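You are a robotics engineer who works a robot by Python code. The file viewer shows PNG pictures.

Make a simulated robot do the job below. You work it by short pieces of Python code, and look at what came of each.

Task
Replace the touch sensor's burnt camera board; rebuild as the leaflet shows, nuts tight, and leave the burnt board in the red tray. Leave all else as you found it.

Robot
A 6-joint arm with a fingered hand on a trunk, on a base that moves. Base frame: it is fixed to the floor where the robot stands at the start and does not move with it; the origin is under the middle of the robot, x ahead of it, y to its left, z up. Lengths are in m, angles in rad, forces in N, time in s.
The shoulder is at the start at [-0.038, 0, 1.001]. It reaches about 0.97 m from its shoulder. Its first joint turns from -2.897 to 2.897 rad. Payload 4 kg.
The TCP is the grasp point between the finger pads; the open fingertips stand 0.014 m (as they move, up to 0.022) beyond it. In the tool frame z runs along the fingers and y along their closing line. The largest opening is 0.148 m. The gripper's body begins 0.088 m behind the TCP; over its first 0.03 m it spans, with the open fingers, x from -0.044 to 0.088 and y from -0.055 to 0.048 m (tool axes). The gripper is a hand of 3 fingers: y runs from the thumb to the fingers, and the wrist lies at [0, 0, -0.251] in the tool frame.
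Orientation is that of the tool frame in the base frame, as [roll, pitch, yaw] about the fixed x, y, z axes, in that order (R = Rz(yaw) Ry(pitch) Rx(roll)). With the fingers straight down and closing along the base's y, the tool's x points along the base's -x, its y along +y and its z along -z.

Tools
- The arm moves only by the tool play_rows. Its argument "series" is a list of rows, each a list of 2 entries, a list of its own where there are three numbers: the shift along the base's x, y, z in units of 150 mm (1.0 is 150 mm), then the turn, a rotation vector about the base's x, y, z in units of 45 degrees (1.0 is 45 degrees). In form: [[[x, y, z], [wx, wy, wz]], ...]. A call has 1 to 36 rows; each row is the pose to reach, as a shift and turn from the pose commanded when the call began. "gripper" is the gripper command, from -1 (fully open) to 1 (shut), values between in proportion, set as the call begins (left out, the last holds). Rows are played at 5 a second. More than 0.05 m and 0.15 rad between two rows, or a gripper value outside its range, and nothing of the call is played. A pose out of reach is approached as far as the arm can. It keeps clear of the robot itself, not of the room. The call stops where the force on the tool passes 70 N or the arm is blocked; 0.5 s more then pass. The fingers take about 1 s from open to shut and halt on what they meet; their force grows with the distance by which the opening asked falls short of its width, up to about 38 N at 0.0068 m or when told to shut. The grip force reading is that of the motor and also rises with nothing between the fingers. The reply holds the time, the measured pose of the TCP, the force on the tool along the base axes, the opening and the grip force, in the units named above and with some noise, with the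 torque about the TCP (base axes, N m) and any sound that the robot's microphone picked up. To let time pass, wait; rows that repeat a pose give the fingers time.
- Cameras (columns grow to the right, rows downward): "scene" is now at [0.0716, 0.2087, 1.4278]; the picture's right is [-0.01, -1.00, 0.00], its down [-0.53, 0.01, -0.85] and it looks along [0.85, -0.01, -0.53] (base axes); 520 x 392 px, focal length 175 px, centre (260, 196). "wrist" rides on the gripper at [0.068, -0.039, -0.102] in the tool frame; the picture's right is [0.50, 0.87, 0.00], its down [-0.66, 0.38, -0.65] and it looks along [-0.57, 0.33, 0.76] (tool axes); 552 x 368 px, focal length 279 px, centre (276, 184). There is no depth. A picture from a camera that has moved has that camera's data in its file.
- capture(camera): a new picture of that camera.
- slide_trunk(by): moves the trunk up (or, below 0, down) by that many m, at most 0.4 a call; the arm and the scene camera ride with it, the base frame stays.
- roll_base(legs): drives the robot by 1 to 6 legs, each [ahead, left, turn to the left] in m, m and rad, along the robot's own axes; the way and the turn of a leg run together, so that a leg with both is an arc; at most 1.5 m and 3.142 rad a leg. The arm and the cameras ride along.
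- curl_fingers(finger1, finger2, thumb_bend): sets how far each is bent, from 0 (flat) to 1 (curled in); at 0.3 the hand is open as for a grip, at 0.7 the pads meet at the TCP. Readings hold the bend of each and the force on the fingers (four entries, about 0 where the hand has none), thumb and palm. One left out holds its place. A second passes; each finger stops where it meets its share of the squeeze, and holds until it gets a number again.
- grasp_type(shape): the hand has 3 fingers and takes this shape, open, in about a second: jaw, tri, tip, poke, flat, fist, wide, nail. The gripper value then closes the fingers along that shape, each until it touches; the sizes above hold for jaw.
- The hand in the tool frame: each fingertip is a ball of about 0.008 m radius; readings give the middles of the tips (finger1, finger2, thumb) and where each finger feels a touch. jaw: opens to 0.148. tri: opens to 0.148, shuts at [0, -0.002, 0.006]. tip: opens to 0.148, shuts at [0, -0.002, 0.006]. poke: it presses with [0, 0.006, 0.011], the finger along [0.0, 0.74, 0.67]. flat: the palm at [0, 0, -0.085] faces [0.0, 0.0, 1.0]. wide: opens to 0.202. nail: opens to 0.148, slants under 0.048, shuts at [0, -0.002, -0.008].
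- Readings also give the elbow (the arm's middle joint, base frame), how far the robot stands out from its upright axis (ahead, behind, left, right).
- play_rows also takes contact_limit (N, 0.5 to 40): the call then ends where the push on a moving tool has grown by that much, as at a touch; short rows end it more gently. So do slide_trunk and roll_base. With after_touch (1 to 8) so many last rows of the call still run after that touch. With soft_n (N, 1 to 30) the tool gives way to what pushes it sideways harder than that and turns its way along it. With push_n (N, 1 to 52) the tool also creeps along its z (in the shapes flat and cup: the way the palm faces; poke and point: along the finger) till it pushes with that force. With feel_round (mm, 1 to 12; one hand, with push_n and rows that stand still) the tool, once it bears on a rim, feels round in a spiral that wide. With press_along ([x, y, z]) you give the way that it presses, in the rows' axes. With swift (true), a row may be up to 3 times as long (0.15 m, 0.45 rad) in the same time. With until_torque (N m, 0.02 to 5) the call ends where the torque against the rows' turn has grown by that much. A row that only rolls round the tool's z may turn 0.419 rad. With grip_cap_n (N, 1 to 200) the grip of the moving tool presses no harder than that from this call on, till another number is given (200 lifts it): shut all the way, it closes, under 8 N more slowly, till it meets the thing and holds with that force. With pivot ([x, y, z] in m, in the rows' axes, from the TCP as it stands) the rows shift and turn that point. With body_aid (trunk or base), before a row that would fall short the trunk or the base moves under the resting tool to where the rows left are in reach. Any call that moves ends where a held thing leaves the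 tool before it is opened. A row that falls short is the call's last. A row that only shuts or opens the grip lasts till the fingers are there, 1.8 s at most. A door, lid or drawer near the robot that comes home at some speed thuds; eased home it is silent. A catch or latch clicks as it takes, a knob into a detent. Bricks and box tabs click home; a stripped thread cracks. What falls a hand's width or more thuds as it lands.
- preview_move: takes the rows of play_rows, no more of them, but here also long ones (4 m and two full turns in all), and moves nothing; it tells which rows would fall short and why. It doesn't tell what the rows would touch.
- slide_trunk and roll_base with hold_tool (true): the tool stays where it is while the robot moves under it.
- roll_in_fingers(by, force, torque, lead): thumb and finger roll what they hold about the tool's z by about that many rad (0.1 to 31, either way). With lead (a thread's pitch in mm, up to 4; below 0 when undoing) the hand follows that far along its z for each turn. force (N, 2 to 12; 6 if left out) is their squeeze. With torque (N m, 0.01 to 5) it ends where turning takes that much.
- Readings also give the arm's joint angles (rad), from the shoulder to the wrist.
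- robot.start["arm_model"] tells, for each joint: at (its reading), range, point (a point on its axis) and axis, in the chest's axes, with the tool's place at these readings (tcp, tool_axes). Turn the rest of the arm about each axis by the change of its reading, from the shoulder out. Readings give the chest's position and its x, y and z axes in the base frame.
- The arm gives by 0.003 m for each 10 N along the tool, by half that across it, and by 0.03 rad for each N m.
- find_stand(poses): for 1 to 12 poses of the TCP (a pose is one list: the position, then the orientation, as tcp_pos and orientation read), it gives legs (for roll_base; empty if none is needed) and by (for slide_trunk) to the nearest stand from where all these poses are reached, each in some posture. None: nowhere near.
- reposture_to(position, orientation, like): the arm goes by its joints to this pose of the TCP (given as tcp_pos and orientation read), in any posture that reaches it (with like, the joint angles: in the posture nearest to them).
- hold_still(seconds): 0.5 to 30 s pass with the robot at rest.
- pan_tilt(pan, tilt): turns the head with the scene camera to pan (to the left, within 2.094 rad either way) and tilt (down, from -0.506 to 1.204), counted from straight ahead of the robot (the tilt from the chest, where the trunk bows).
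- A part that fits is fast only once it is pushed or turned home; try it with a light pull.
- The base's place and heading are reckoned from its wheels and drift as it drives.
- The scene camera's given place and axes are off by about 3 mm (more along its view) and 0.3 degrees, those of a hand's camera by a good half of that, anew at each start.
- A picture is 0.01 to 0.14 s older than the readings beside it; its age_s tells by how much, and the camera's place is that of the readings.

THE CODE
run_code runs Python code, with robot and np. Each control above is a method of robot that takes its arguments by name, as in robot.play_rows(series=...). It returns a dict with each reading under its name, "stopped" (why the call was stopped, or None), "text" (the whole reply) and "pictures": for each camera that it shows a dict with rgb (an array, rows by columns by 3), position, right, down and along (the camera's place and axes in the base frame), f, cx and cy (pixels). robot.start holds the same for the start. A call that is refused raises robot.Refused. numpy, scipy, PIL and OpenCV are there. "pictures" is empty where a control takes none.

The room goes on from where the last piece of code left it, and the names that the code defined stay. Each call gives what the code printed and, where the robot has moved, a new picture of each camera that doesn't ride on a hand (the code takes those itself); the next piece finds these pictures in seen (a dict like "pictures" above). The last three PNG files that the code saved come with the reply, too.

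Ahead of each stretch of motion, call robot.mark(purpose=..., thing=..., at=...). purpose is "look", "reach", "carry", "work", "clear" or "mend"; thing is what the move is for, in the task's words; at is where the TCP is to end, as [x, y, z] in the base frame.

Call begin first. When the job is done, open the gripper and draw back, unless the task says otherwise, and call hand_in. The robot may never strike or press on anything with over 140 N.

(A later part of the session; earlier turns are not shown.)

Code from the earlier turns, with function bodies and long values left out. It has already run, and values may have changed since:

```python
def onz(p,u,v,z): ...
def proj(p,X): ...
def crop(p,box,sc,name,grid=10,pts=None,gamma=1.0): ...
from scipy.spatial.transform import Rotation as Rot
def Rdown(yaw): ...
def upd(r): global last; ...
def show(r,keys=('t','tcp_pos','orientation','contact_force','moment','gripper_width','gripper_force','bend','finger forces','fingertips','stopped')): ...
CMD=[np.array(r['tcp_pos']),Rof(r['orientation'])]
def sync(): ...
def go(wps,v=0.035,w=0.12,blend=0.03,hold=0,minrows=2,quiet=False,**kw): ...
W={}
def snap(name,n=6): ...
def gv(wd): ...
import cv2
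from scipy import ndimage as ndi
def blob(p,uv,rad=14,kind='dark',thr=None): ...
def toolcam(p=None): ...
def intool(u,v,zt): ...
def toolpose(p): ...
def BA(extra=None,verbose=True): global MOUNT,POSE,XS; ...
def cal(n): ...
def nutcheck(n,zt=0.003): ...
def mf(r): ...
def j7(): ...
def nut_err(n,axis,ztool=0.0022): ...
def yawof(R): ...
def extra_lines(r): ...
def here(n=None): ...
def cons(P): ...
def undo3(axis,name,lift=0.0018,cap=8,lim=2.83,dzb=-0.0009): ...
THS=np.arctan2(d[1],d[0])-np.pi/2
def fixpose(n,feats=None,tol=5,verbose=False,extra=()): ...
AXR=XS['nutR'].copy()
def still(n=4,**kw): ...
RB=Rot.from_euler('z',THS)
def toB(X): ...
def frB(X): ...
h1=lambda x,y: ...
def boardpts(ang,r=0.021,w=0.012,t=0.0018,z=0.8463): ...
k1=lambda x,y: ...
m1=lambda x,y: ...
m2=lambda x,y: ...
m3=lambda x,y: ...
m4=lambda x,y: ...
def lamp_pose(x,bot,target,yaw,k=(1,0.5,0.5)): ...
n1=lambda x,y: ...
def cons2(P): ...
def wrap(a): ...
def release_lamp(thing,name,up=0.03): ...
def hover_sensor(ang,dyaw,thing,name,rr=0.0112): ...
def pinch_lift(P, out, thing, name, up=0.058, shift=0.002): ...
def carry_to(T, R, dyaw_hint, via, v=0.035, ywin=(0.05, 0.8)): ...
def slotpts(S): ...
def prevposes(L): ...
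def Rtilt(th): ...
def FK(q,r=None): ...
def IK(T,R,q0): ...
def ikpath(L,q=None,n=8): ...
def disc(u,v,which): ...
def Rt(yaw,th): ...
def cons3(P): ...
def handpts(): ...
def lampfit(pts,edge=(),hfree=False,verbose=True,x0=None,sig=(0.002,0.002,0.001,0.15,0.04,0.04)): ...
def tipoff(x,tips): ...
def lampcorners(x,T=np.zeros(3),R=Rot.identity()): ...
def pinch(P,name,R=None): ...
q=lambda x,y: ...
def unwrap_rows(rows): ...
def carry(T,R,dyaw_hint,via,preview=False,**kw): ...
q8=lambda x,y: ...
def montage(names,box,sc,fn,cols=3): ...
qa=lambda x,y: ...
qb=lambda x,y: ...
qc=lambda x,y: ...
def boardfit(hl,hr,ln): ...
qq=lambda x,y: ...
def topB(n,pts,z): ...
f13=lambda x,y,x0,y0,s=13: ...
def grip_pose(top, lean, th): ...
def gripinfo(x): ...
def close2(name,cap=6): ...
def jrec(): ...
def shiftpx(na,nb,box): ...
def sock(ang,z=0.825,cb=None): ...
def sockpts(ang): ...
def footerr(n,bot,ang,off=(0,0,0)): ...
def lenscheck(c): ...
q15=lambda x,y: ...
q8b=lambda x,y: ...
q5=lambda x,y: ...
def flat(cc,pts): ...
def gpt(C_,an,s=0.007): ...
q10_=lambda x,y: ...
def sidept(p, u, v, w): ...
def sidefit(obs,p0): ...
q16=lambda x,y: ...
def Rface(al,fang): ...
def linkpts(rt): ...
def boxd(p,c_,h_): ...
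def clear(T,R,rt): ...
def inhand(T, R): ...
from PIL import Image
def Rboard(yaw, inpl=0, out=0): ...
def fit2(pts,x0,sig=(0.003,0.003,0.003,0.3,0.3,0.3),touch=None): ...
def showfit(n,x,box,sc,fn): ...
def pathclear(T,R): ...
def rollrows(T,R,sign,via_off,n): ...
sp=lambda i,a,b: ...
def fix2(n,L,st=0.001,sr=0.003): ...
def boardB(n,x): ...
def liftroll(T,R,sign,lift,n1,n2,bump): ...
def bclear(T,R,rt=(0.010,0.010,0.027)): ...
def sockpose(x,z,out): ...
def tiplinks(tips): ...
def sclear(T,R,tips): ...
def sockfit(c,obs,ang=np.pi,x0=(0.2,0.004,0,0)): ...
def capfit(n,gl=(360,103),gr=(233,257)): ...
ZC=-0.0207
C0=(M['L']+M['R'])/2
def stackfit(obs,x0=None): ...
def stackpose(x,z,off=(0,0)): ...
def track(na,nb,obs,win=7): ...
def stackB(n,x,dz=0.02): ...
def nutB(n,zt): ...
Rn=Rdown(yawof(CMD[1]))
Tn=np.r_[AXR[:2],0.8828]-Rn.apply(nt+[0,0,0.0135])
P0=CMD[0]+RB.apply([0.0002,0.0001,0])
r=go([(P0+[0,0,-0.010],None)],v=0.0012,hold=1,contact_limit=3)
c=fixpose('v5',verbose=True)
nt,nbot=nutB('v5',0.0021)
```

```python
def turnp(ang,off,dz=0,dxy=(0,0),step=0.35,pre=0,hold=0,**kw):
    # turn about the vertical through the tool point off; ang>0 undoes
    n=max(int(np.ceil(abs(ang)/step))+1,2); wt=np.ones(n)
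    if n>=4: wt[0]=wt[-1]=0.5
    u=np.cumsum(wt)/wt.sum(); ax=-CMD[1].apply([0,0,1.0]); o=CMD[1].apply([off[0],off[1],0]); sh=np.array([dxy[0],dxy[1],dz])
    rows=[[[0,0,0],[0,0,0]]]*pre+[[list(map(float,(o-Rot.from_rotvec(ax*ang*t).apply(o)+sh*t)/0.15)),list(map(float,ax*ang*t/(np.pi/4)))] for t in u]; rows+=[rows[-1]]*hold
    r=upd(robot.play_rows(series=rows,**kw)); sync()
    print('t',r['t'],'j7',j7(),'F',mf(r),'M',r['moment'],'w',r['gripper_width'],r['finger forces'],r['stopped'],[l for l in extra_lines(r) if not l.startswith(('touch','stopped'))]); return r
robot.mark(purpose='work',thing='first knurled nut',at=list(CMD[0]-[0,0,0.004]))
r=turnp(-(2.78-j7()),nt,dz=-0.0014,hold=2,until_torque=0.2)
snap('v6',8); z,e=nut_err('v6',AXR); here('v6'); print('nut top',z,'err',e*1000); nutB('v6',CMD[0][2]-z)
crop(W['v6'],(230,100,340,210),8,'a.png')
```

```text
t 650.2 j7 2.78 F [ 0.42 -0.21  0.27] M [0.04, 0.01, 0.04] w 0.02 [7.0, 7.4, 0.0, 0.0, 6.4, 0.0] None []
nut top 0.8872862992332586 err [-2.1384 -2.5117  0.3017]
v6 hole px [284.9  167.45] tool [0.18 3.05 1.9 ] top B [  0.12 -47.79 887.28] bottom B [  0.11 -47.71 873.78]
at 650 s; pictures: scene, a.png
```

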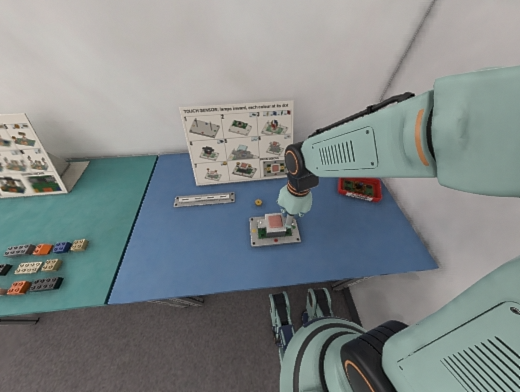

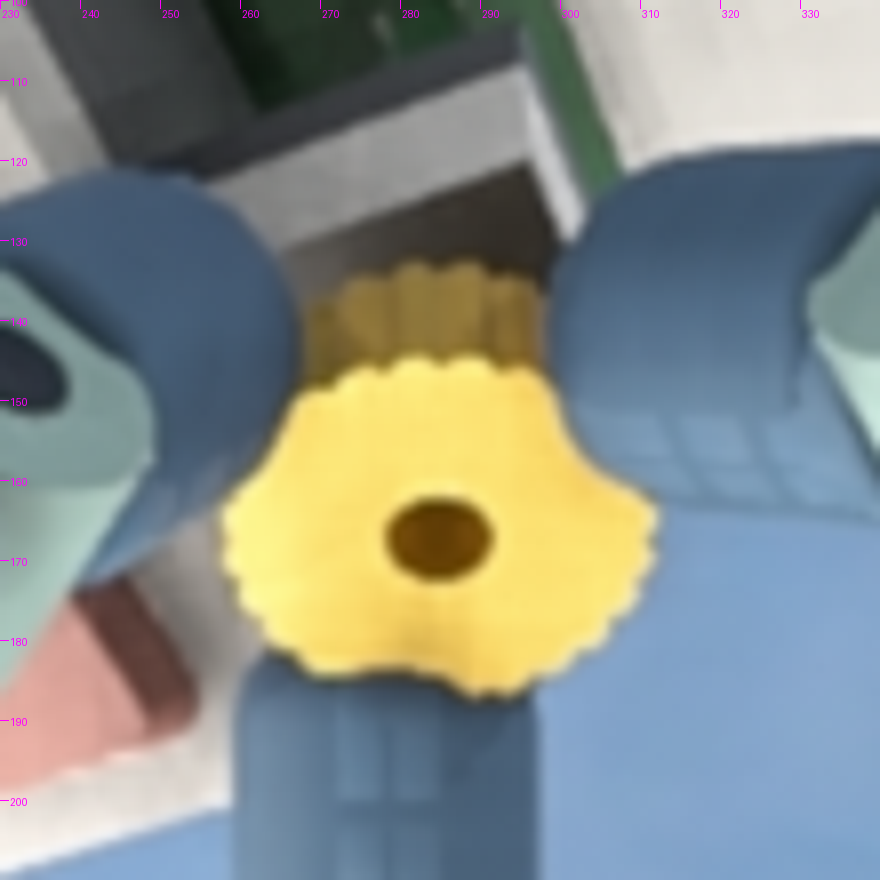

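```python
def stroke(axis,name,e,cap=9,tq=0.2,lim=2.80,dz=-0.0009,op=0.035):
    turnp(j7()+lim,(0,0),dz=e[2],dxy=e[:2],step=0.41,pre=1,gripper=gv(op))
    snap(name+'o',4); zo,eo=nut_err(name+'o',axis); print(' open: nut top %.4f'%zo,'err',(eo*1000).round(2))
    r=turnp(-(lim-j7()),(0,0),dz=dz+np.clip(eo[2],-0.0008,0.0008),dxy=np.clip(eo[:2]*0.7,-0.0008,0.0008),step=0.38,pre=1,hold=1,gripper=1.0,grip_cap_n=cap,until_torque=tq)
    snap(name,6); z2,e2=nut_err(name,axis); print(' after: nut top %.4f'%z2,'err',(e2*1000).round(2)); return r,z2,e2
r,z,e=stroke(AXR,'v7',e)
montage(['v7o','v7'],(200,80,360,230),4,'a.png',cols=2)
```

```text
t 654.5 j7 -2.803 F [ 0.3 -0.5  0.4] M [0.01, -0.01, -0.01] w 0.035 [0.1, 0.0, 0.1, 0.0, 0.1, 0.0] None []
 open: nut top 0.8875 err [0.03 0.32 0.43]
t 658.8 j7 2.801 F [ 2.5 -1.6  0.8] M [-0.01, 0.0, 0.03] w 0.0209 [7.3, 8.4, 0.0, 0.0, 7.1, 0.0] None []
 after: nut top 0.8865 err [-0.64 -0.05  0.22]
at 659 s; pictures: scene, a.png
```

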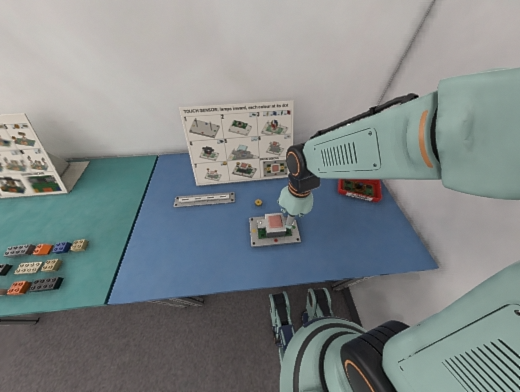

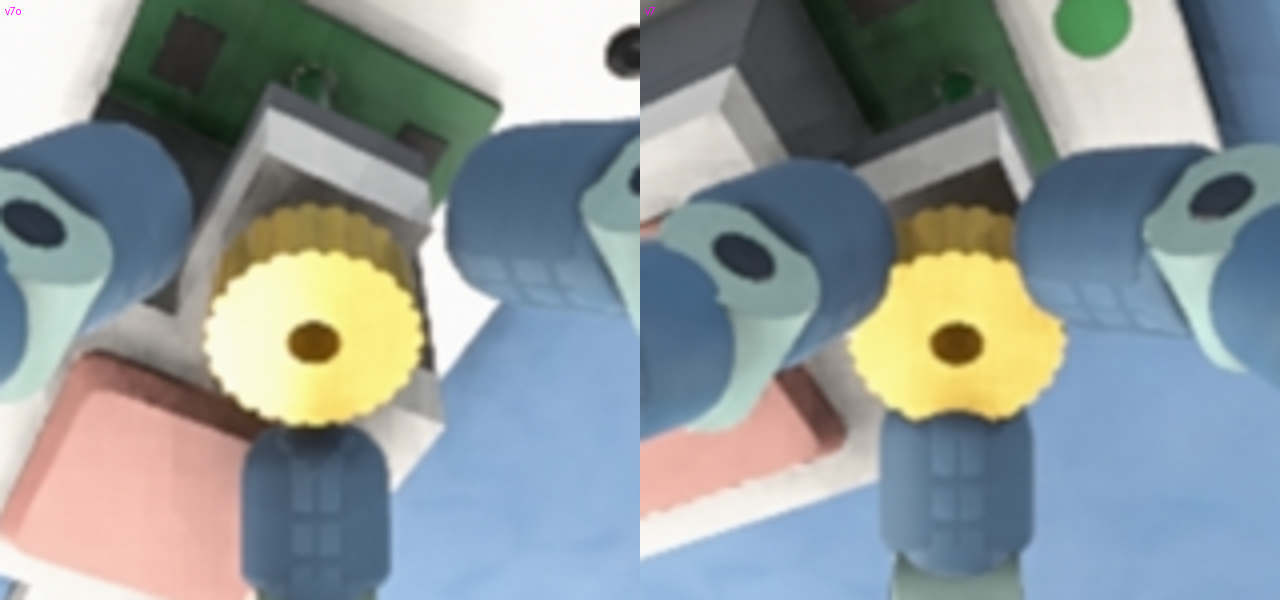

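```python
tcx=toolcam()
gb=onz(tcx,262,139.5,ZC)-C0; print('gel base near-thumb corner',gb*1000)
for uv in[(300,154),(330,170),(240,163),(222,198)]: print(uv,(onz(tcx,*uv,ZC)-C0)*1000)
for hh in(0.003,0.004,0.005,0.006,0.007): print(hh,[((onz(tcx,*uv,ZC-hh)-C0)*1000).round(1)[:2] for uv in[(300,167),(260,234),(325,219)]])
crop(W['u3'],(200,130,370,260),6,'a.png')
```

```text
gel base near-thumb corner [ 20.9854 -20.4319   0.    ]
(300, 154) [22.4615 -5.7774  0.    ]
(330, 170) [21.9994  7.9763  0.    ]
(240, 163) [  8.0792 -22.7139   0.    ]
(222, 198) [-11.7618 -21.515    0.    ]
0.003 [array([19.4, -4. ]), array([-21.1,   1.1]), array([ 1.5, 20.4])]
0.004 [array([20. , -4.5]), array([-19.9,   0.6]), array([ 2.3, 19.6])]
0.005 [array([20.6, -4.9]), array([-18.8,   0.1]), array([ 3.1, 18.8])]
0.006 [array([21.2, -5.4]), array([-17.7,  -0.5]), array([ 4., 18.])]
0.007 [array([21.8, -5.9]), array([-16.6,  -1. ]), array([ 4.8, 17.2])]
at 659 s; pictures: a.png
```

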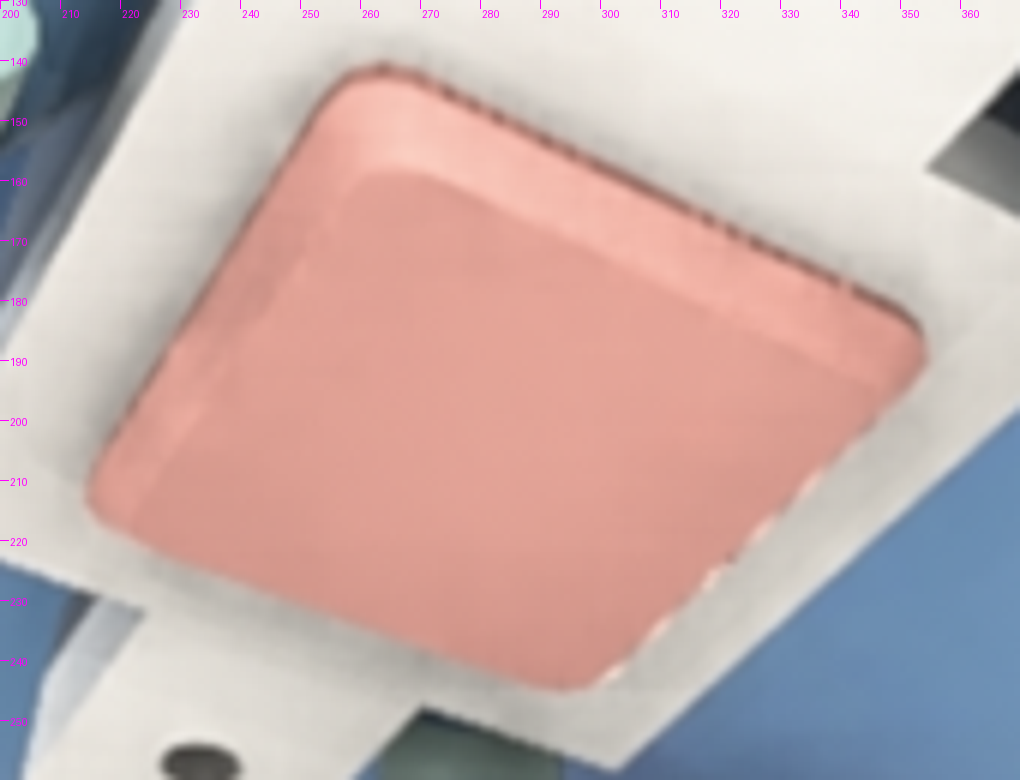

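```python
r,z,e=stroke(AXR,'v8',e+[0,0,0.0003],op=0.033)
if not r['stopped'] and z>0.8850: r,z,e=stroke(AXR,'v9',e+[0,0,0.0004],op=0.033,cap=10,tq=0.15)
```

```text
t 663.0 j7 -2.812 F [-0.2 -0.8 -0.3] M [0.02, 0.0, 0.04] w 0.0327 [0.0, 0.0, 0.0, 0.0, 0.1, 0.0] None []
 open: nut top 0.8869 err [ 0.71 -0.33 -0.27]
t 667.4 j7 2.803 F [1.4 1.1 0.2] M [0.02, -0.02, 0.01] w 0.0212 [7.7, 9.4, 0.0, 0.1, 7.1, 0.1] None []
 after: nut top 0.8856 err [-0.37  0.07 -0.05]
t 671.6 j7 -2.798 F [-0.3 -0.5  0.3] M [0.01, -0.03, 0.02] w 0.0335 [0.0, 0.0, 0.0, 0.1, 0.0, 0.0] None []
 open: nut top 0.8861 err [ 0.03 -0.14 -0.4 ]
t 676.0 j7 2.786 F [ 0.3 -0.7  0.2] M [-0.01, -0.02, 0.02] w 0.0216 [8.0, 10.0, 0.1, 0.1, 9.2, 0.0] None []
 after: nut top 0.8850 err [-0.09  0.46 -0.1 ]
at 676 s; pictures: scene
```

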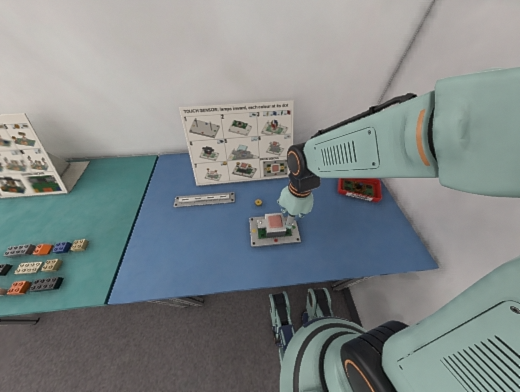

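```python
turnp(j7()+2.80,(0,0),dz=e[2]+0.0003,dxy=e[:2],step=0.41,pre=1,gripper=gv(0.033))
snap('v10o',6); zo,eo=nut_err('v10o',AXR,0.0012); print(' open: nut top %.4f'%zo,'err',(eo*1000).round(2)); here('v10o')
r=go([(CMD[0]+eo,None)],v=0.002,hold=3,gripper=1.0,grip_cap_n=14)
r=turnp(-(2.80-j7()),(0,0),dz=-0.0008,step=0.25,hold=2,until_torque=0.15)
snap('v10',6); z,e=nut_err('v10',AXR,0.0012); print(' after: nut top %.4f'%z,'err',(e*1000).round(2),r['fingertips'])
montage(['v10o','v10'],(200,80,360,230),4,'a.png',cols=2)
```

```text
t 680.3 j7 -2.793 F [-0.2 -0.9  0.1] M [0.01, -0.02, 0.02] w 0.033 [0.0, 0.0, 0.1, 0.1, 0.0, 0.1] None []
 open: nut top 0.8850 err [-0.13 -0.09 -1.36]
t: 682.0 | tcp_pos: [0.9611, -0.047, 0.8876] | orientation: [3.133, 0.007, -1.532] | contact_force: [1.9, 1.3, -0.4] | moment: [0.03, -0.04, 0.01] | gripper_width: 0.0199 | gripper_force: 13.4 | bend: [0.65, 0.65, 0.64] | finger forces: [11.1, 12.6, 0.1, 0.0, 13.9, 0.1] | fingertips: [[0.0151, 0.0089, 0.0052], [-0.0151, 0.0086, 0.0064], [0.0, -0.0175, 0.0056]] | stopped: None
t 687.3 j7 2.784 F [ 3.33  0.23 -0.03] M [-0.03, -0.03, 0.11] w 0.0199 [12.9, 12.8, 0.0, 0.0, 12.8, 0.0] None []
 after: nut top 0.8841 err [-0.06 -0.4  -0.5 ] [[0.0166, 0.0081, 0.0056], [-0.0139, 0.009, 0.0063], [-0.0001, -0.0176, 0.0064]]
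at 687 s; pictures: scene, a.png
```

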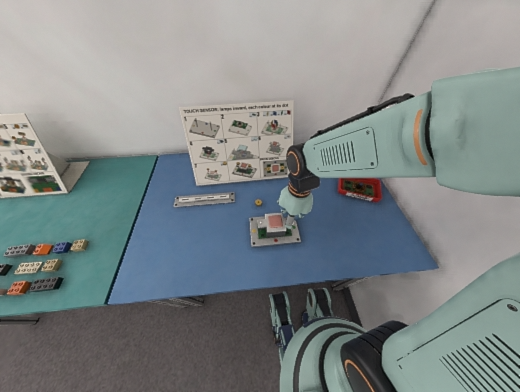

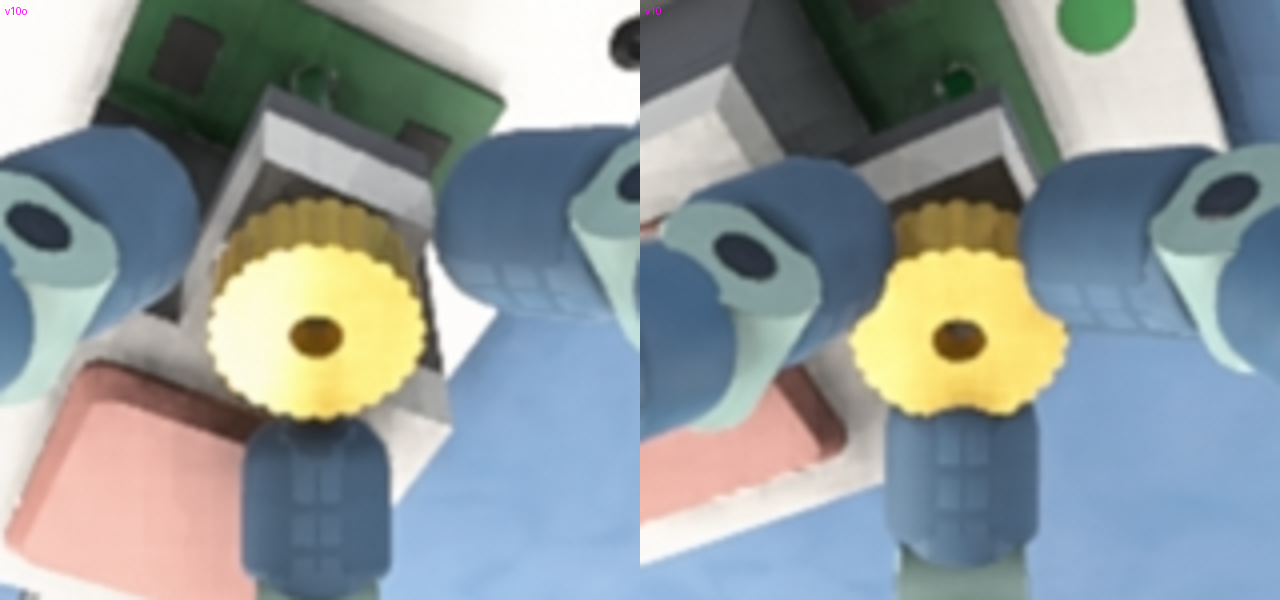

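```python
turnp(j7()+1.25,(0,0),dz=0.0012,dxy=e[:2],step=0.41,pre=1,gripper=gv(0.033))
snap('v11o',8); zo,eo=nut_err('v11o',AXR,0.0012); print(' open: nut top %.4f'%zo,'err',(eo*1000).round(2)); here('v11o')
r=go([(CMD[0]+eo,None)],v=0.002,hold=3,gripper=1.0,grip_cap_n=16)
snap('v11c',6)
r=turnp(-2.0,(0,0),dz=-0.0002,step=0.08,hold=2,until_torque=0.35)
snap('v11',6); z,e=nut_err('v11',AXR,0.0012); print(' after: nut top %.4f'%z,'err',(e*1000).round(2),r['fingertips'],extra_lines(r))
montage(['a4','v11o','v11c','v11'],(235,125,325,205),7,'a.png',cols=2)
```

```text
t 690.8 j7 -1.265 F [ 0.8 -0.3 -0.2] M [0.03, 0.0, -0.01] w 0.0319 [0.1, 0.0, 0.0, 0.0, 0.0, 0.1] None []
 open: nut top 0.8843 err [ 0.4   1.37 -1.05]
t: 692.6 | tcp_pos: [0.9595, -0.0469, 0.8853] | orientation: [3.125, -0.016, -3.085] | contact_force: [-0.4, -2.7, 1.6] | moment: [-0.01, -0.03, -0.06] | gripper_width: 0.0212 | gripper_force: 16.0 | bend: [0.66, 0.65, 0.64] | finger forces: [12.6, 14.7, 0.0, 0.1, 15.4, 0.0] | fingertips: [[0.0139, 0.0075, 0.0054], [-0.015, 0.0091, 0.0038], [0.0002, -0.017, 0.0044]] | stopped: None
t 698.7 j7 0.745 F [0.23 0.27 0.04] M [-0.04, -0.04, 0.18] w 0.0205 [14.8, 16.9, 0.0, 0.0, 12.0, 0.0] None []
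 after: nut top 0.8847 err [-0.   -0.71 -0.62] [[0.0139, 0.0075, 0.0054], [-0.015, 0.0093, 0.0064], [0.0002, -0.017, 0.0044]] ['touch: [[0.0093, 0.0069, 0.005], [-0.0109, 0.0076, 0.0065], [-0.0017, -0.012, 0.0047]]']
at 699 s; pictures: scene, a.png
```

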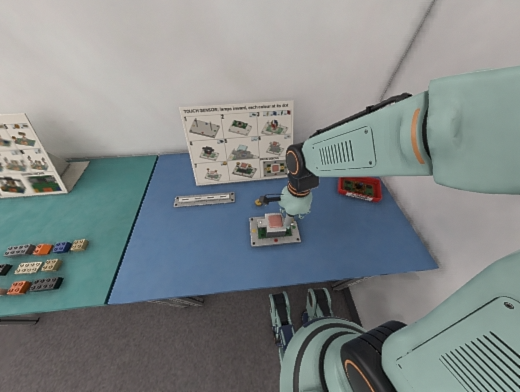

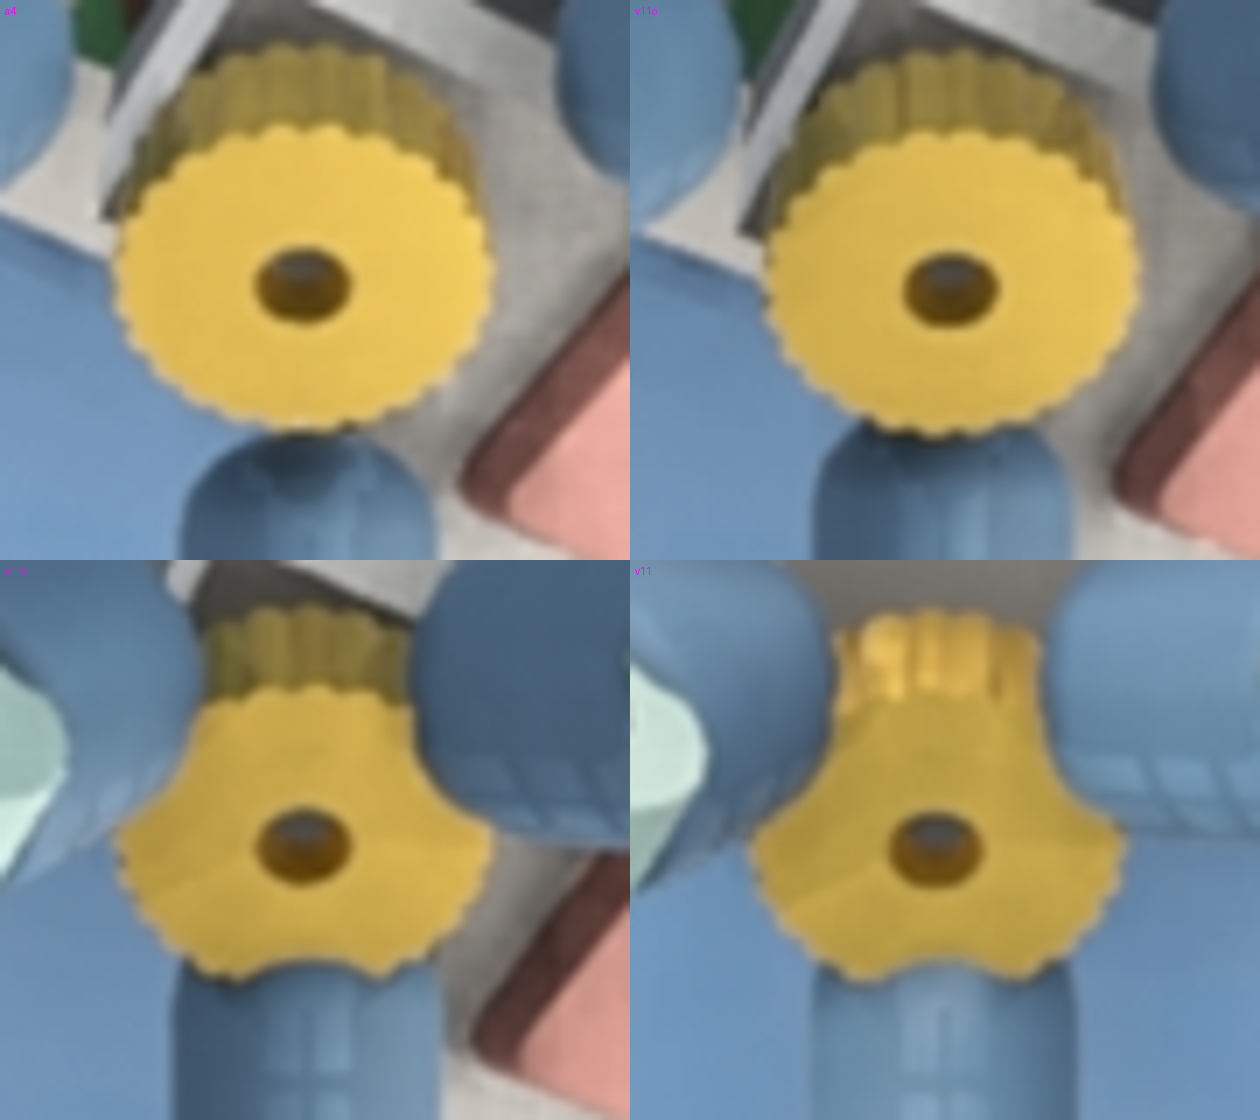

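```python
def nutwarp(n,zt=None,S=0.00005):
    tcx=toolcam(); b=blob(W[n],proj(tcx,[0,0,0.002]),rad=14)[0]
    T=(POSE[n] if n in POSE else toolpose(W[n]))[0]; zt=T[2]-0.8843 if zt is None else zt
    X0=intool(*b,zt); g=np.arange(-0.016,0.016,S); xx,yy=np.meshgrid(g,g)
    P=np.stack([X0[0]+xx,X0[1]+yy,np.full_like(xx,zt)],-1)-tcx['position']
    u=tcx['cx']+tcx['f']*(P@tcx['right'])/(P@tcx['along']); v=tcx['cy']+tcx['f']*(P@tcx['down'])/(P@tcx['along'])
    return cv2.remap(W[n]['rgb'],(u-0.5).astype(np.float32),(v-0.5).astype(np.float32),cv2.INTER_CUBIC)
ims=[nutwarp(n) for n in['a4','v11o','v11c','v11']]
Image.fromarray(np.vstack([np.hstack(ims[:2]),np.hstack(ims[2:])])).save('a.png')
ims=[cv2.resize(i[240:400,240:400],None,fx=2.5,fy=2.5) for i in ims]; Image.fromarray(np.hstack(ims)).save('b.png')
```

```text
at 699 s; pictures: a.png, b.png
```

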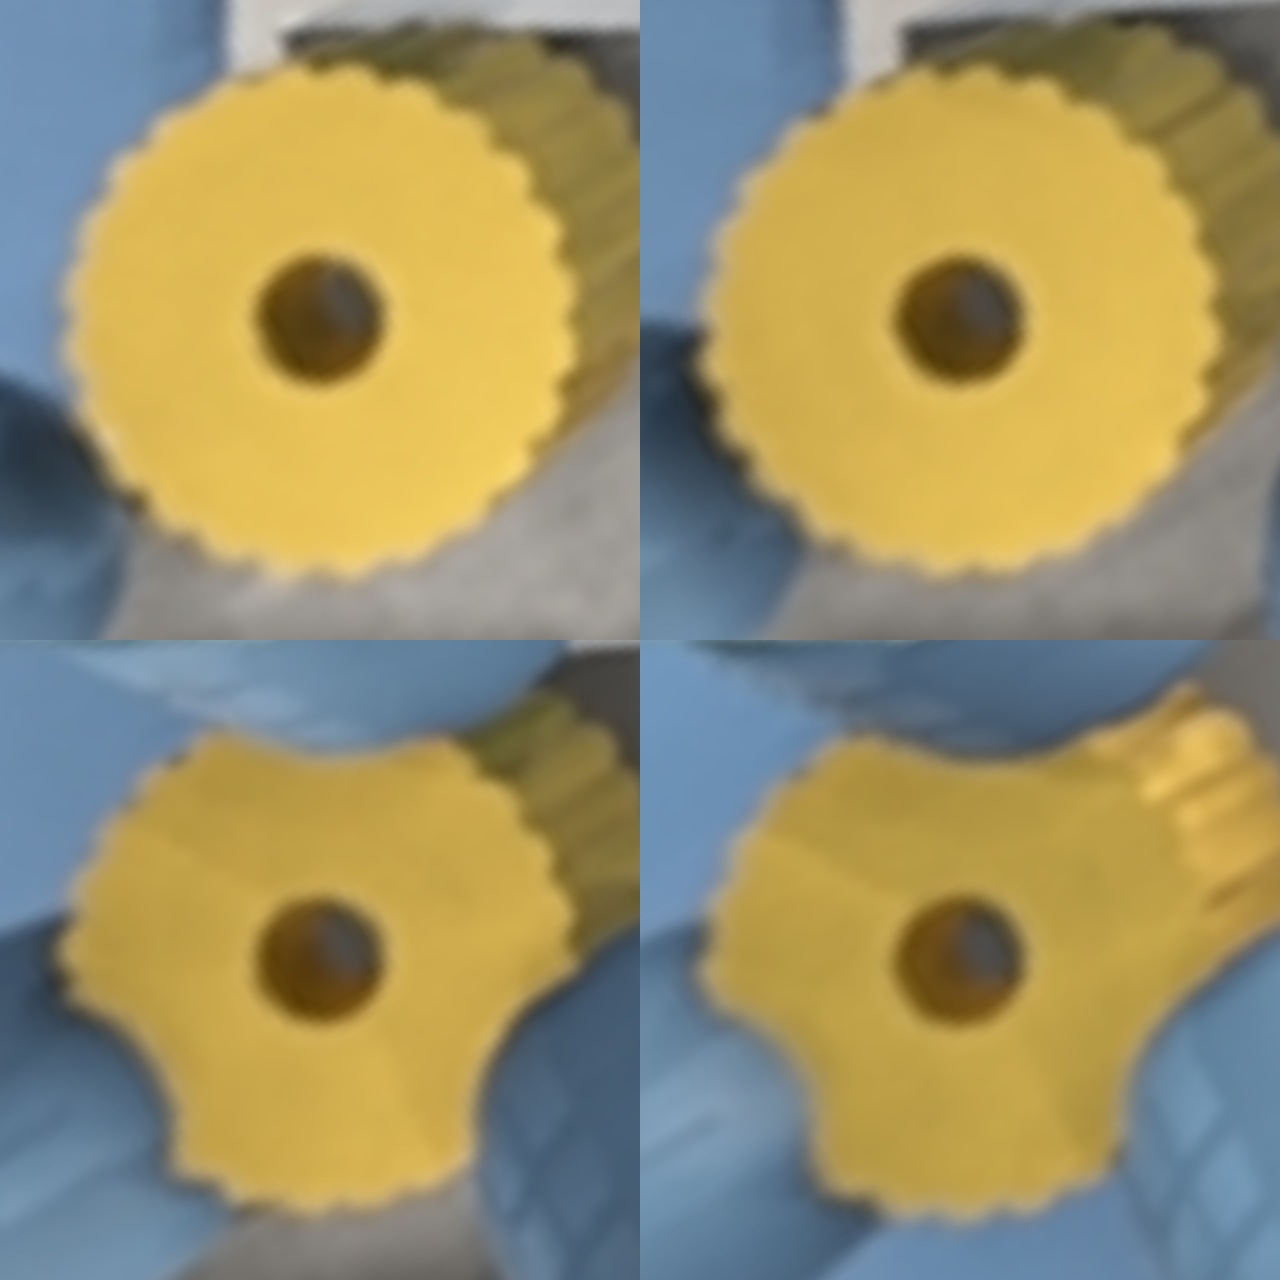

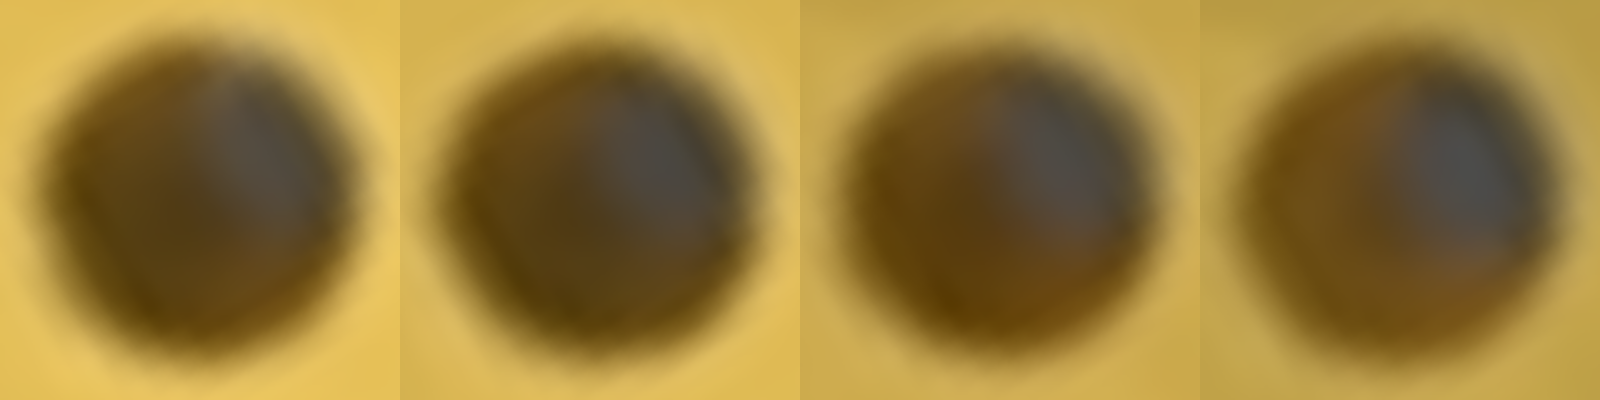

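```python
def studedge(n,plot=None):
    im=nutwarp(n).astype(float); d=np.array([0.068,-0.039]); d/=np.linalg.norm(d); p_=np.array([-d[1],d[0]])
    s=np.linspace(-0.003,0.003,61); prof=[]
    for t in s:
        P=(np.array([t*d+k*p_ for k in np.linspace(-0.0007,0.0007,9)])+0.016)/0.00005
        v=np.stack([ndi.map_coordinates(im[...,k],[P[:,1],P[:,0]],order=1) for k in range(3)],1).mean(0); prof.append(v[2]/v[0])
    prof=np.array(prof); lo=prof[10:20].mean(); hi=prof[35:55].max(); i=20+np.argmax(prof[20:]>(lo+hi)/2); e=np.interp((lo+hi)/2,prof[i-1:i+1],s[i-1:i+1])
    return round(e*1000,2),round(lo,2),round(hi,2)
def knurl(n,N=None):
    im=nutwarp(n).astype(float); y=im[...,0]-im[...,2]; th=np.radians(np.arange(0,360,0.5)); rr=np.linspace(0.0120,0.0130,6)
    v=np.mean([ndi.map_coordinates(y,[(r_*np.sin(th)+0.016)/0.00005,(r_*np.cos(th)+0.016)/0.00005],order=1) for r_ in rr],0)
    v=v-ndi.gaussian_filter1d(v,16,mode='wrap'); dg=np.degrees(th); w=(((dg>68)&(dg<112))|((dg>188)&(dg<232))).astype(float)
    if N is None:
        sp_=[abs((v*np.exp(-1j*k*th)).sum()) for k in range(16,36)]; return 16+int(np.argmax(sp_))
    z=(v*w*np.exp(-1j*N*th)).sum(); return round(np.degrees(-np.angle(z))/N,2),round(abs(z)/w.sum(),1)
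N=knurl('a4'); print(N,knurl('v11o'))
for n in['a4','a6','a7','a8','a9','b2','b3','b4','b5','b6o','v9','v10o','v10','v11o','v11c','v11']:
    print(n,studedge(n),knurl(n,N),'yaw',round(np.degrees(yawof(toolpose(W[n])[1])),1))
```

```text
24 24
a4 (np.float64(0.4), np.float64(0.19), np.float64(0.76)) (np.float64(-7.2), np.float64(5.4)) yaw 6.8
a6 (np.float64(0.57), np.float64(0.2), np.float64(0.6)) (np.float64(2.89), np.float64(7.3)) yaw -121.9
a7 (np.float64(0.69), np.float64(0.21), np.float64(0.6)) (np.float64(2.79), np.float64(5.9)) yaw -121.9
a8 (np.float64(0.68), np.float64(0.23), np.float64(0.48)) (np.float64(3.39), np.float64(6.5)) yaw -99.6
a9 (np.float64(0.74), np.float64(0.16), np.float64(0.26)) (np.float64(2.17), np.float64(1.3)) yaw -263.4
b2 (np.float64(0.35), np.float64(0.16), np.float64(0.7)) (np.float64(-5.45), np.float64(4.3)) yaw -217.0
b3 (np.float64(0.24), np.float64(0.16), np.float64(0.36)) (np.float64(-5.8), np.float64(5.2)) yaw -217.0
b4 (np.float64(0.35), np.float64(0.2), np.float64(0.79)) (np.float64(0.7), np.float64(6.0)) yaw -195.0
b5 (np.float64(0.49), np.float64(0.18), np.float64(0.64)) (np.float64(-6.26), np.float64(3.6)) yaw -171.5
b6o (np.float64(0.43), np.float64(0.15), np.float64(0.84)) (np.float64(-1.92), np.float64(3.9)) yaw -212.3
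v9 (np.float64(0.78), np.float64(0.19), np.float64(0.75)) (np.float64(3.48), np.float64(4.2)) yaw -228.1
v10o (np.float64(0.55), np.float64(0.13), np.float64(0.33)) (np.float64(7.03), np.float64(0.9)) yaw -267.5
v10 (np.float64(0.34), np.float64(0.12), np.float64(0.66)) (np.float64(-0.09), np.float64(3.7)) yaw -228.0
v11o (np.float64(0.24), np.float64(0.21), np.float64(0.84)) (np.float64(4.32), np.float64(5.4)) yaw 3.7
v11c (np.float64(0.25), np.float64(0.13), np.float64(0.85)) (np.float64(2.78), np.float64(4.6)) yaw 3.3
v11 (np.float64(0.2), np.float64(0.21), np.float64(0.96)) (np.float64(-2.14), np.float64(5.3)) yaw -111.1
at 699 s; pictures: none, as the robot has not moved
```

```python
def tstep(ang,name,tq=0.3,**kw):
    y0=yawof(toolpose(W[tstep.prev])[1]); p0=knurl(tstep.prev,24)[0]
    r=turnp(-ang,(0,0),step=0.065,until_torque=tq,**kw); snap(name,8); fixpose(name)
    dy=np.degrees(wrap(yawof(toolpose(W[name])[1])-y0)); dp=(knurl(name,24)[0]-p0+7.5)%15-7.5
    print('  hand turned %.1f deg, knurl phase moved %.1f'%(dy,dp),'edge',studedge(name)[0],r['fingertips']); tstep.prev=name; return r
tstep.prev='v11'
r=tstep(0.13,'v12',gripper=1.0,grip_cap_n=19,pre=1)
```

```text
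t 699.8 j7 0.874 F [2.6 1.1 0.1] M [-0.03, -0.04, 0.2] w 0.0212 [18.6, 20.5, 0.0, 0.0, 14.0, 0.0] None []
  hand turned -7.1 deg, knurl phase moved -0.1 edge 0.12 [[0.0139, 0.0075, 0.0054], [-0.015, 0.0093, 0.0064], [0.0006, -0.0151, 0.0048]]
at 700 s; pictures: scene
```

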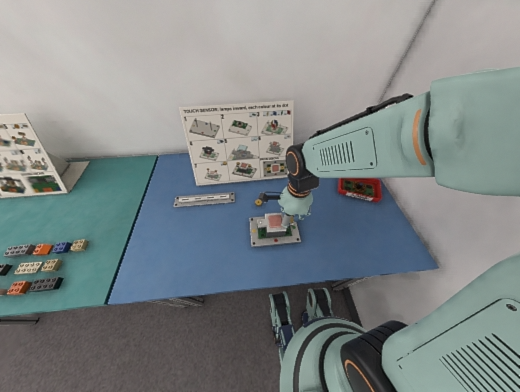

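```python
r=tstep(0.915,'v13',tq=0.15,hold=1)
print(r['text'][-400:])
```

```text
t 704.0 j7 1.772 F [ 0.4 -5.6  0. ] M [0.04, -0.06, 0.18] w 0.0213 [16.0, 17.4, 0.0, 0.0, 19.8, 0.0] None []
  hand turned -52.4 deg, knurl phase moved 1.3 edge -0.01 [[0.0103, 0.0134, 0.0048], [-0.0117, 0.01, 0.0057], [-0.0001, -0.0181, 0.0048]]
, 0.764, 1.772]
elbow: [0.719, -0.1502, 1.364]
joints allow a turn about the tool's z of: [1.222, -4.712]
trunk travel left (down, up): [-0.148, 0.169]
robot x, y, heading: [0.6594, -0.164, 0.121]
stands out: [0.41, 0.316, 0.341, 0.26]
chest position: [0.589, -0.1734, 1.0058]
chest axes: [[0.9736, 0.1162, -0.1967], [-0.1184, 0.993, 0.0005], [0.1954, 0.0228, 0.9805]]
head pan, tilt: [-0.101, 0.951]
at 704 s; pictures: scene
```

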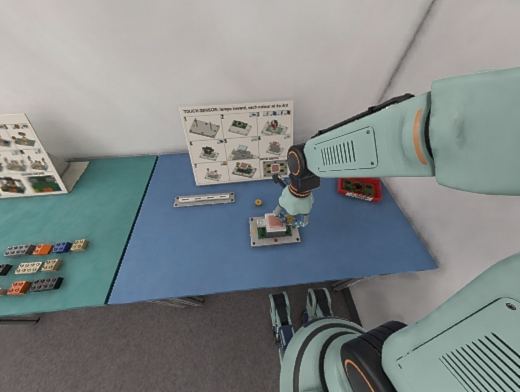

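```python
z,e=nut_err('v13',AXR,0.0022); here('v13'); print(z,e*1000)
def swing(axis,ztcp,jt,op=0.033):
    dy=j7()-jt; T=np.r_[axis[:2],ztcp]
    R0=CMD[1]; lv=(Rdown(yawof(R0))*R0.inv()).as_rotvec(); n=max(int(np.ceil(abs(dy)/0.4))+1,2); wt=np.ones(n); wt[0]=wt[-1]=0.5; u=np.cumsum(wt)/wt.sum(); sh=T-CMD[0]
    first=[[list(map(float,np.array([0,0,sh[2]])/0.15)),list(map(float,lv/(np.pi/4)))]]
    rows=[[[0,0,0],[0,0,0]]]+first+[[list(map(float,np.r_[sh[:2]*t,sh[2]]/0.15)),list(map(float,(Rot.from_rotvec([0,0,dy*t])*Rot.from_rotvec(lv)).as_rotvec()/(np.pi/4)))] for t in u]
    r=upd(robot.play_rows(series=unwrap_rows(rows),gripper=gv(op))); sync(); show(r); print(j7(),extra_lines(r)); return r
swing(AXR,0.8866,-1.265)
snap('v14o',10); zo,eo=nut_err('v14o',AXR,0.0012); print(' open: nut top %.4f'%zo,'err',(eo*1000).round(2),studedge('v14o'),knurl('v14o',24)); here('v14o')
montage(['a4','v11o','v14o','v13'],(215,95,345,215),5,'a.png',cols=2)
```

```text
0.8836238096299259 [0.7937 1.4282 0.7775]
t: 708.1 | tcp_pos: [0.962, -0.0459, 0.8866] | orientation: [3.14, -0.003, -3.091] | contact_force: [-0.3, 0.2, 0.3] | moment: [0.02, 0.01, -0.03] | gripper_width: 0.0337 | gripper_force: 0.1 | bend: [0.61, 0.61, 0.61] | finger forces: [0.1, 0.0, 0.0, 0.1, 0.0, 0.1] | fingertips: [[0.0212, 0.0132, 0.0065], [-0.0212, 0.0118, 0.0055], [0.0004, -0.0255, 0.0055]] | stopped: None
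-1.211 []
 open: nut top 0.8838 err [-0.82 -1.91 -1.32] (np.float64(-0.04), np.float64(0.17), np.float64(0.9)) (np.float64(6.17), np.float64(4.8))
at 708 s; pictures: scene, a.png
```

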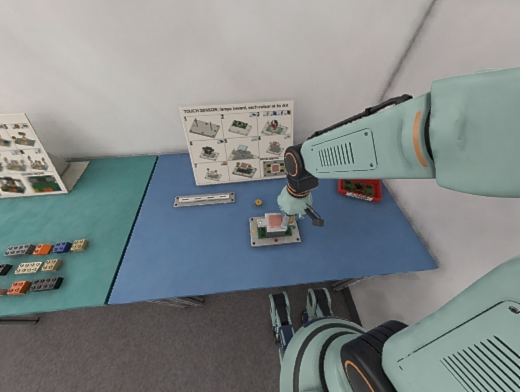

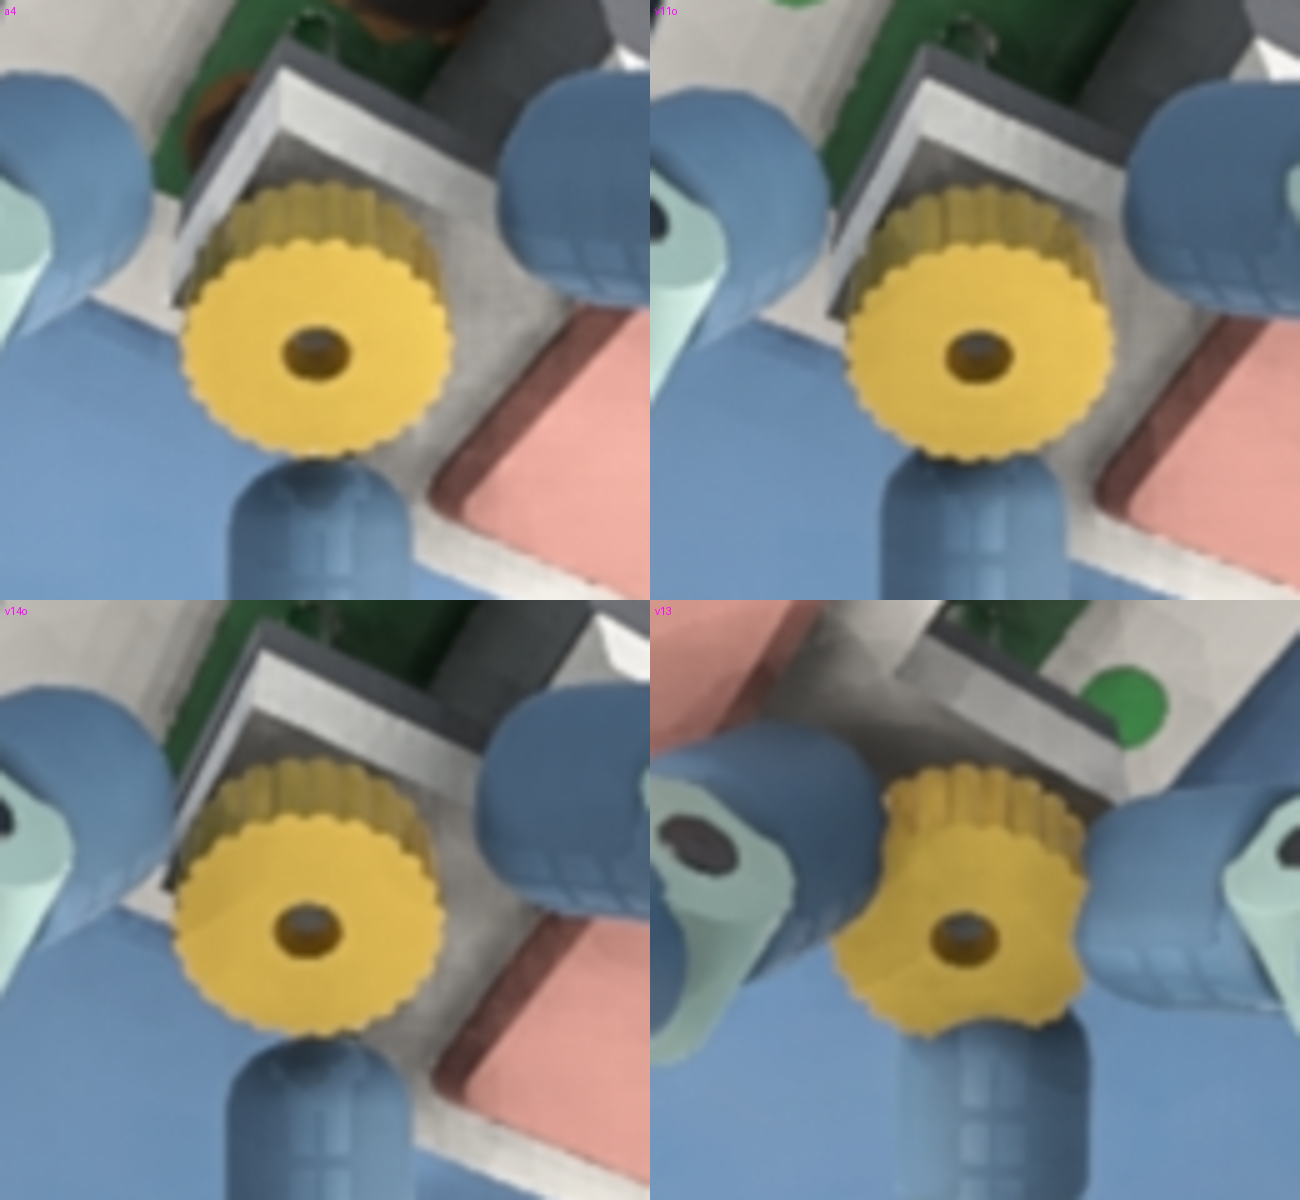

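```python
montage(['a4','v11o','v14o'],(250,0,552,368),1.7,'a.png',cols=3)
ca,cb=cal('v11o'),cal('v14o')
def match(ca,cb,uv,z,w=7,m=6):
    X=onz(ca,*uv,z); g=proj(cb,X)
    A=ca['rgb'][int(uv[1])-w:int(uv[1])+w+1,int(uv[0])-w:int(uv[0])+w+1]; Z=8
    x0,y0=int(g[0])-w-m,int(g[1])-w-m; B=cb['rgb'][y0:y0+2*w+1+2*m,x0:x0+2*w+1+2*m]
    res=cv2.matchTemplate(cv2.resize(B,None,fx=Z,fy=Z,interpolation=cv2.INTER_CUBIC),cv2.resize(A,None,fx=Z,fy=Z,interpolation=cv2.INTER_CUBIC),cv2.TM_CCOEFF_NORMED); _,mx,_,loc=cv2.minMaxLoc(res)
    uv2=np.array([x0,y0])+np.array(loc)/Z+(np.array(uv)-[int(uv[0])-w,int(uv[1])-w])
    print((toB(X)*1000).round(1),'moved',((toB(onz(cb,*uv2,z))-toB(X))*1000).round(2),round(mx,2)); return uv2
for P in[(-0.012,-0.0587),(0.031,-0.031),(0.031,0.031),(0.012,0.0587),(-0.012,0.0587),(-0.031,-0.031),(-0.031,0.031)]:
    uv=proj(ca,frB([*P,0.869]))
    if 15<uv[0]<535 and 15<uv[1]<352: print(uv.round()); match(ca,cb,uv,0.869)
```

```text
[272. 122.]
[-12.  -58.7 869. ] moved [-0.25  0.53  0.  ] 0.96
[281. 198.]
[ 31. -31. 869.] moved [1.46 1.67 0.  ] 0.98
[363. 228.]
[ 31.  31. 869.] moved [1.66 1.26 0.  ] 1.0
[415. 223.]
[ 12.   58.7 869. ] moved [-0.12  0.65  0.  ] 0.98
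[444. 199.]
[-12.   58.7 869. ] moved [1.7  1.35 0.  ] 0.8
[342. 113.]
[-31. -31. 869.] moved [0.91 3.94 0.  ] 0.88
[436. 160.]
[-31.  31. 869.] moved [1.38 2.53 0.  ] 0.99
at 708 s; pictures: a.png
```

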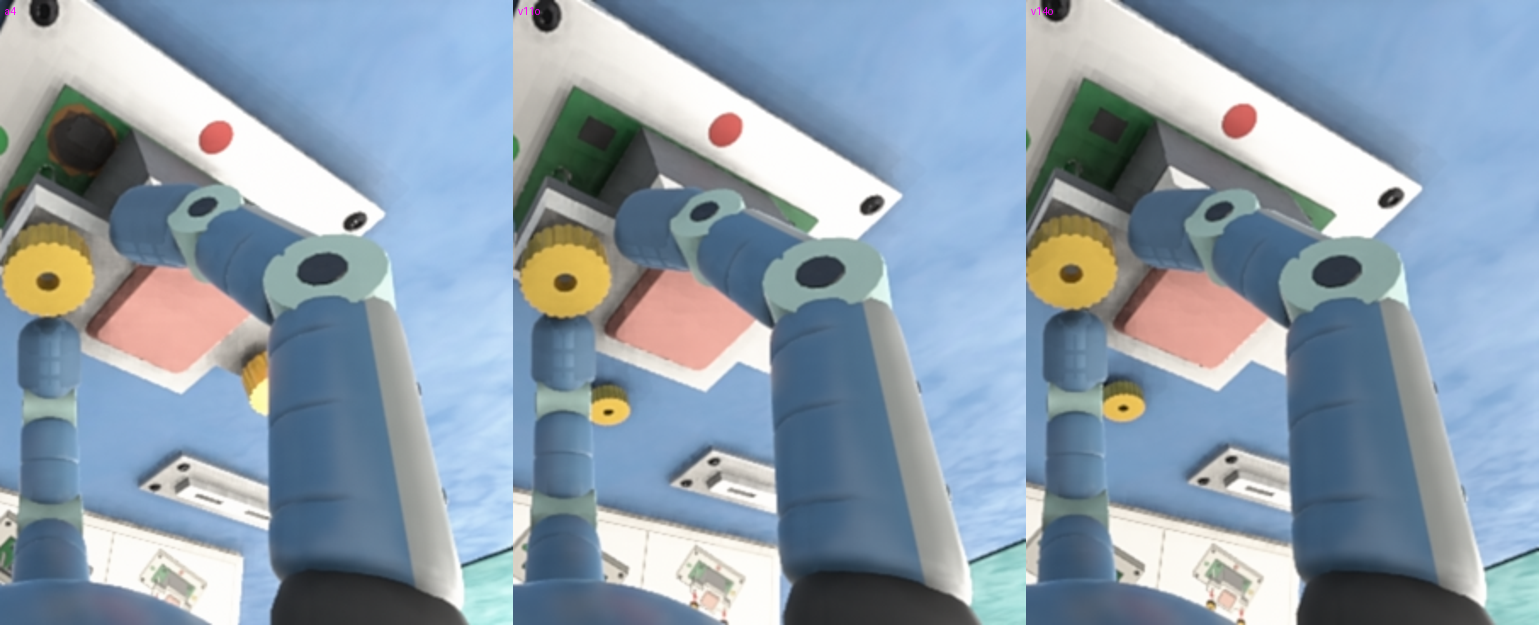

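```python
robot.mark(purpose='mend',thing='first knurled nut',at=list(np.r_[AXR[:2],0.8866]))
turnp(j7()-1.85,(0,0),dz=-0.0003,dxy=eo[:2]*0.7,step=0.41)
snap('v15o',6); zo,eo=nut_err('v15o',AXR,0.0018); print(' open: nut top %.4f'%zo,'err',(eo*1000).round(2)); here('v15o')
r=go([(CMD[0]+eo,None)],v=0.002,hold=3,gripper=1.0,grip_cap_n=12)
r=turnp(j7()+2.62,(0,0),dz=0.0007,step=0.3,hold=1)
snap('v15',8); z,e=nut_err('v15',AXR,0.0022); print(' after: nut top %.4f'%z,'err',(e*1000).round(2),r['fingertips'],studedge('v15'))
ca,cb=cal('v10o'),cal('v15')
for P in[(-0.012,-0.0587),(0.031,0.031),(0.012,0.0587),(-0.012,0.0587),(-0.031,-0.031),(-0.031,0.031)]:
    uv=proj(ca,frB([*P,0.869]))
    if 15<uv[0]<535 and 15<uv[1]<352: print(uv.round()); match(ca,cb,uv,0.869)
montage(['v10o','v15'],(150,0,400,300),3,'a.png',cols=2)
```

```text
t 710.4 j7 1.843 F [ 0.4 -0.8  1.2] M [0.03, -0.03, 0.0] w 0.0323 [0.0, 0.0, 0.1, 0.0, 1.2, 0.0] None []
 open: nut top 0.8828 err [ 0.35 -0.59 -1.56]
t: 712.5 | tcp_pos: [0.9601, -0.0477, 0.8855] | orientation: [-3.137, 0.007, 0.13] | contact_force: [0.8, 0.9, 1.0] | moment: [0.0, -0.01, -0.01] | gripper_width: 0.0207 | gripper_force: 8.2 | bend: [0.65, 0.65, 0.65] | finger forces: [7.8, 8.0, 0.0, 0.1, 9.3, 0.0] | fingertips: [[0.0168, 0.0088, 0.0049], [-0.0157, 0.0094, 0.0049], [-0.0003, -0.0172, 0.0062]] | stopped: None
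t 716.0 j7 -2.613 F [0.4 0.4 0.5] M [0.0, -0.01, -0.02] w 0.02 [8.6, 8.4, 0.0, 0.0, 10.4, 0.0] None []
 after: nut top 0.8845 err [-0.35 -0.79  0.92] [[0.0168, 0.0088, 0.0049], [-0.0157, 0.0094, 0.0049], [-0.0003, -0.0172, 0.0062]] (np.float64(0.26), np.float64(0.16), np.float64(0.88))
[310. 138.]
[-12.  -58.7 869. ] moved [ 3.35 -0.69  0.  ] 0.36
[183. 220.]
[ 31.  31. 869.] moved [0.44 0.78 0.  ] 0.99
[200. 250.]
[ 12.   58.7 869. ] moved [0.45 1.22 0.  ] 0.99
[231. 258.]
[-12.   58.7 869. ] moved [0.54 2.64 0.  ] 0.97
[314. 187.]
[-31. -31. 869.] moved [-0.93  1.44  0.  ] 0.94
[269. 245.]
[-31.  31. 869.] moved [ 5.51 -4.65  0.  ] -0.14
at 716 s; pictures: scene, a.png
```

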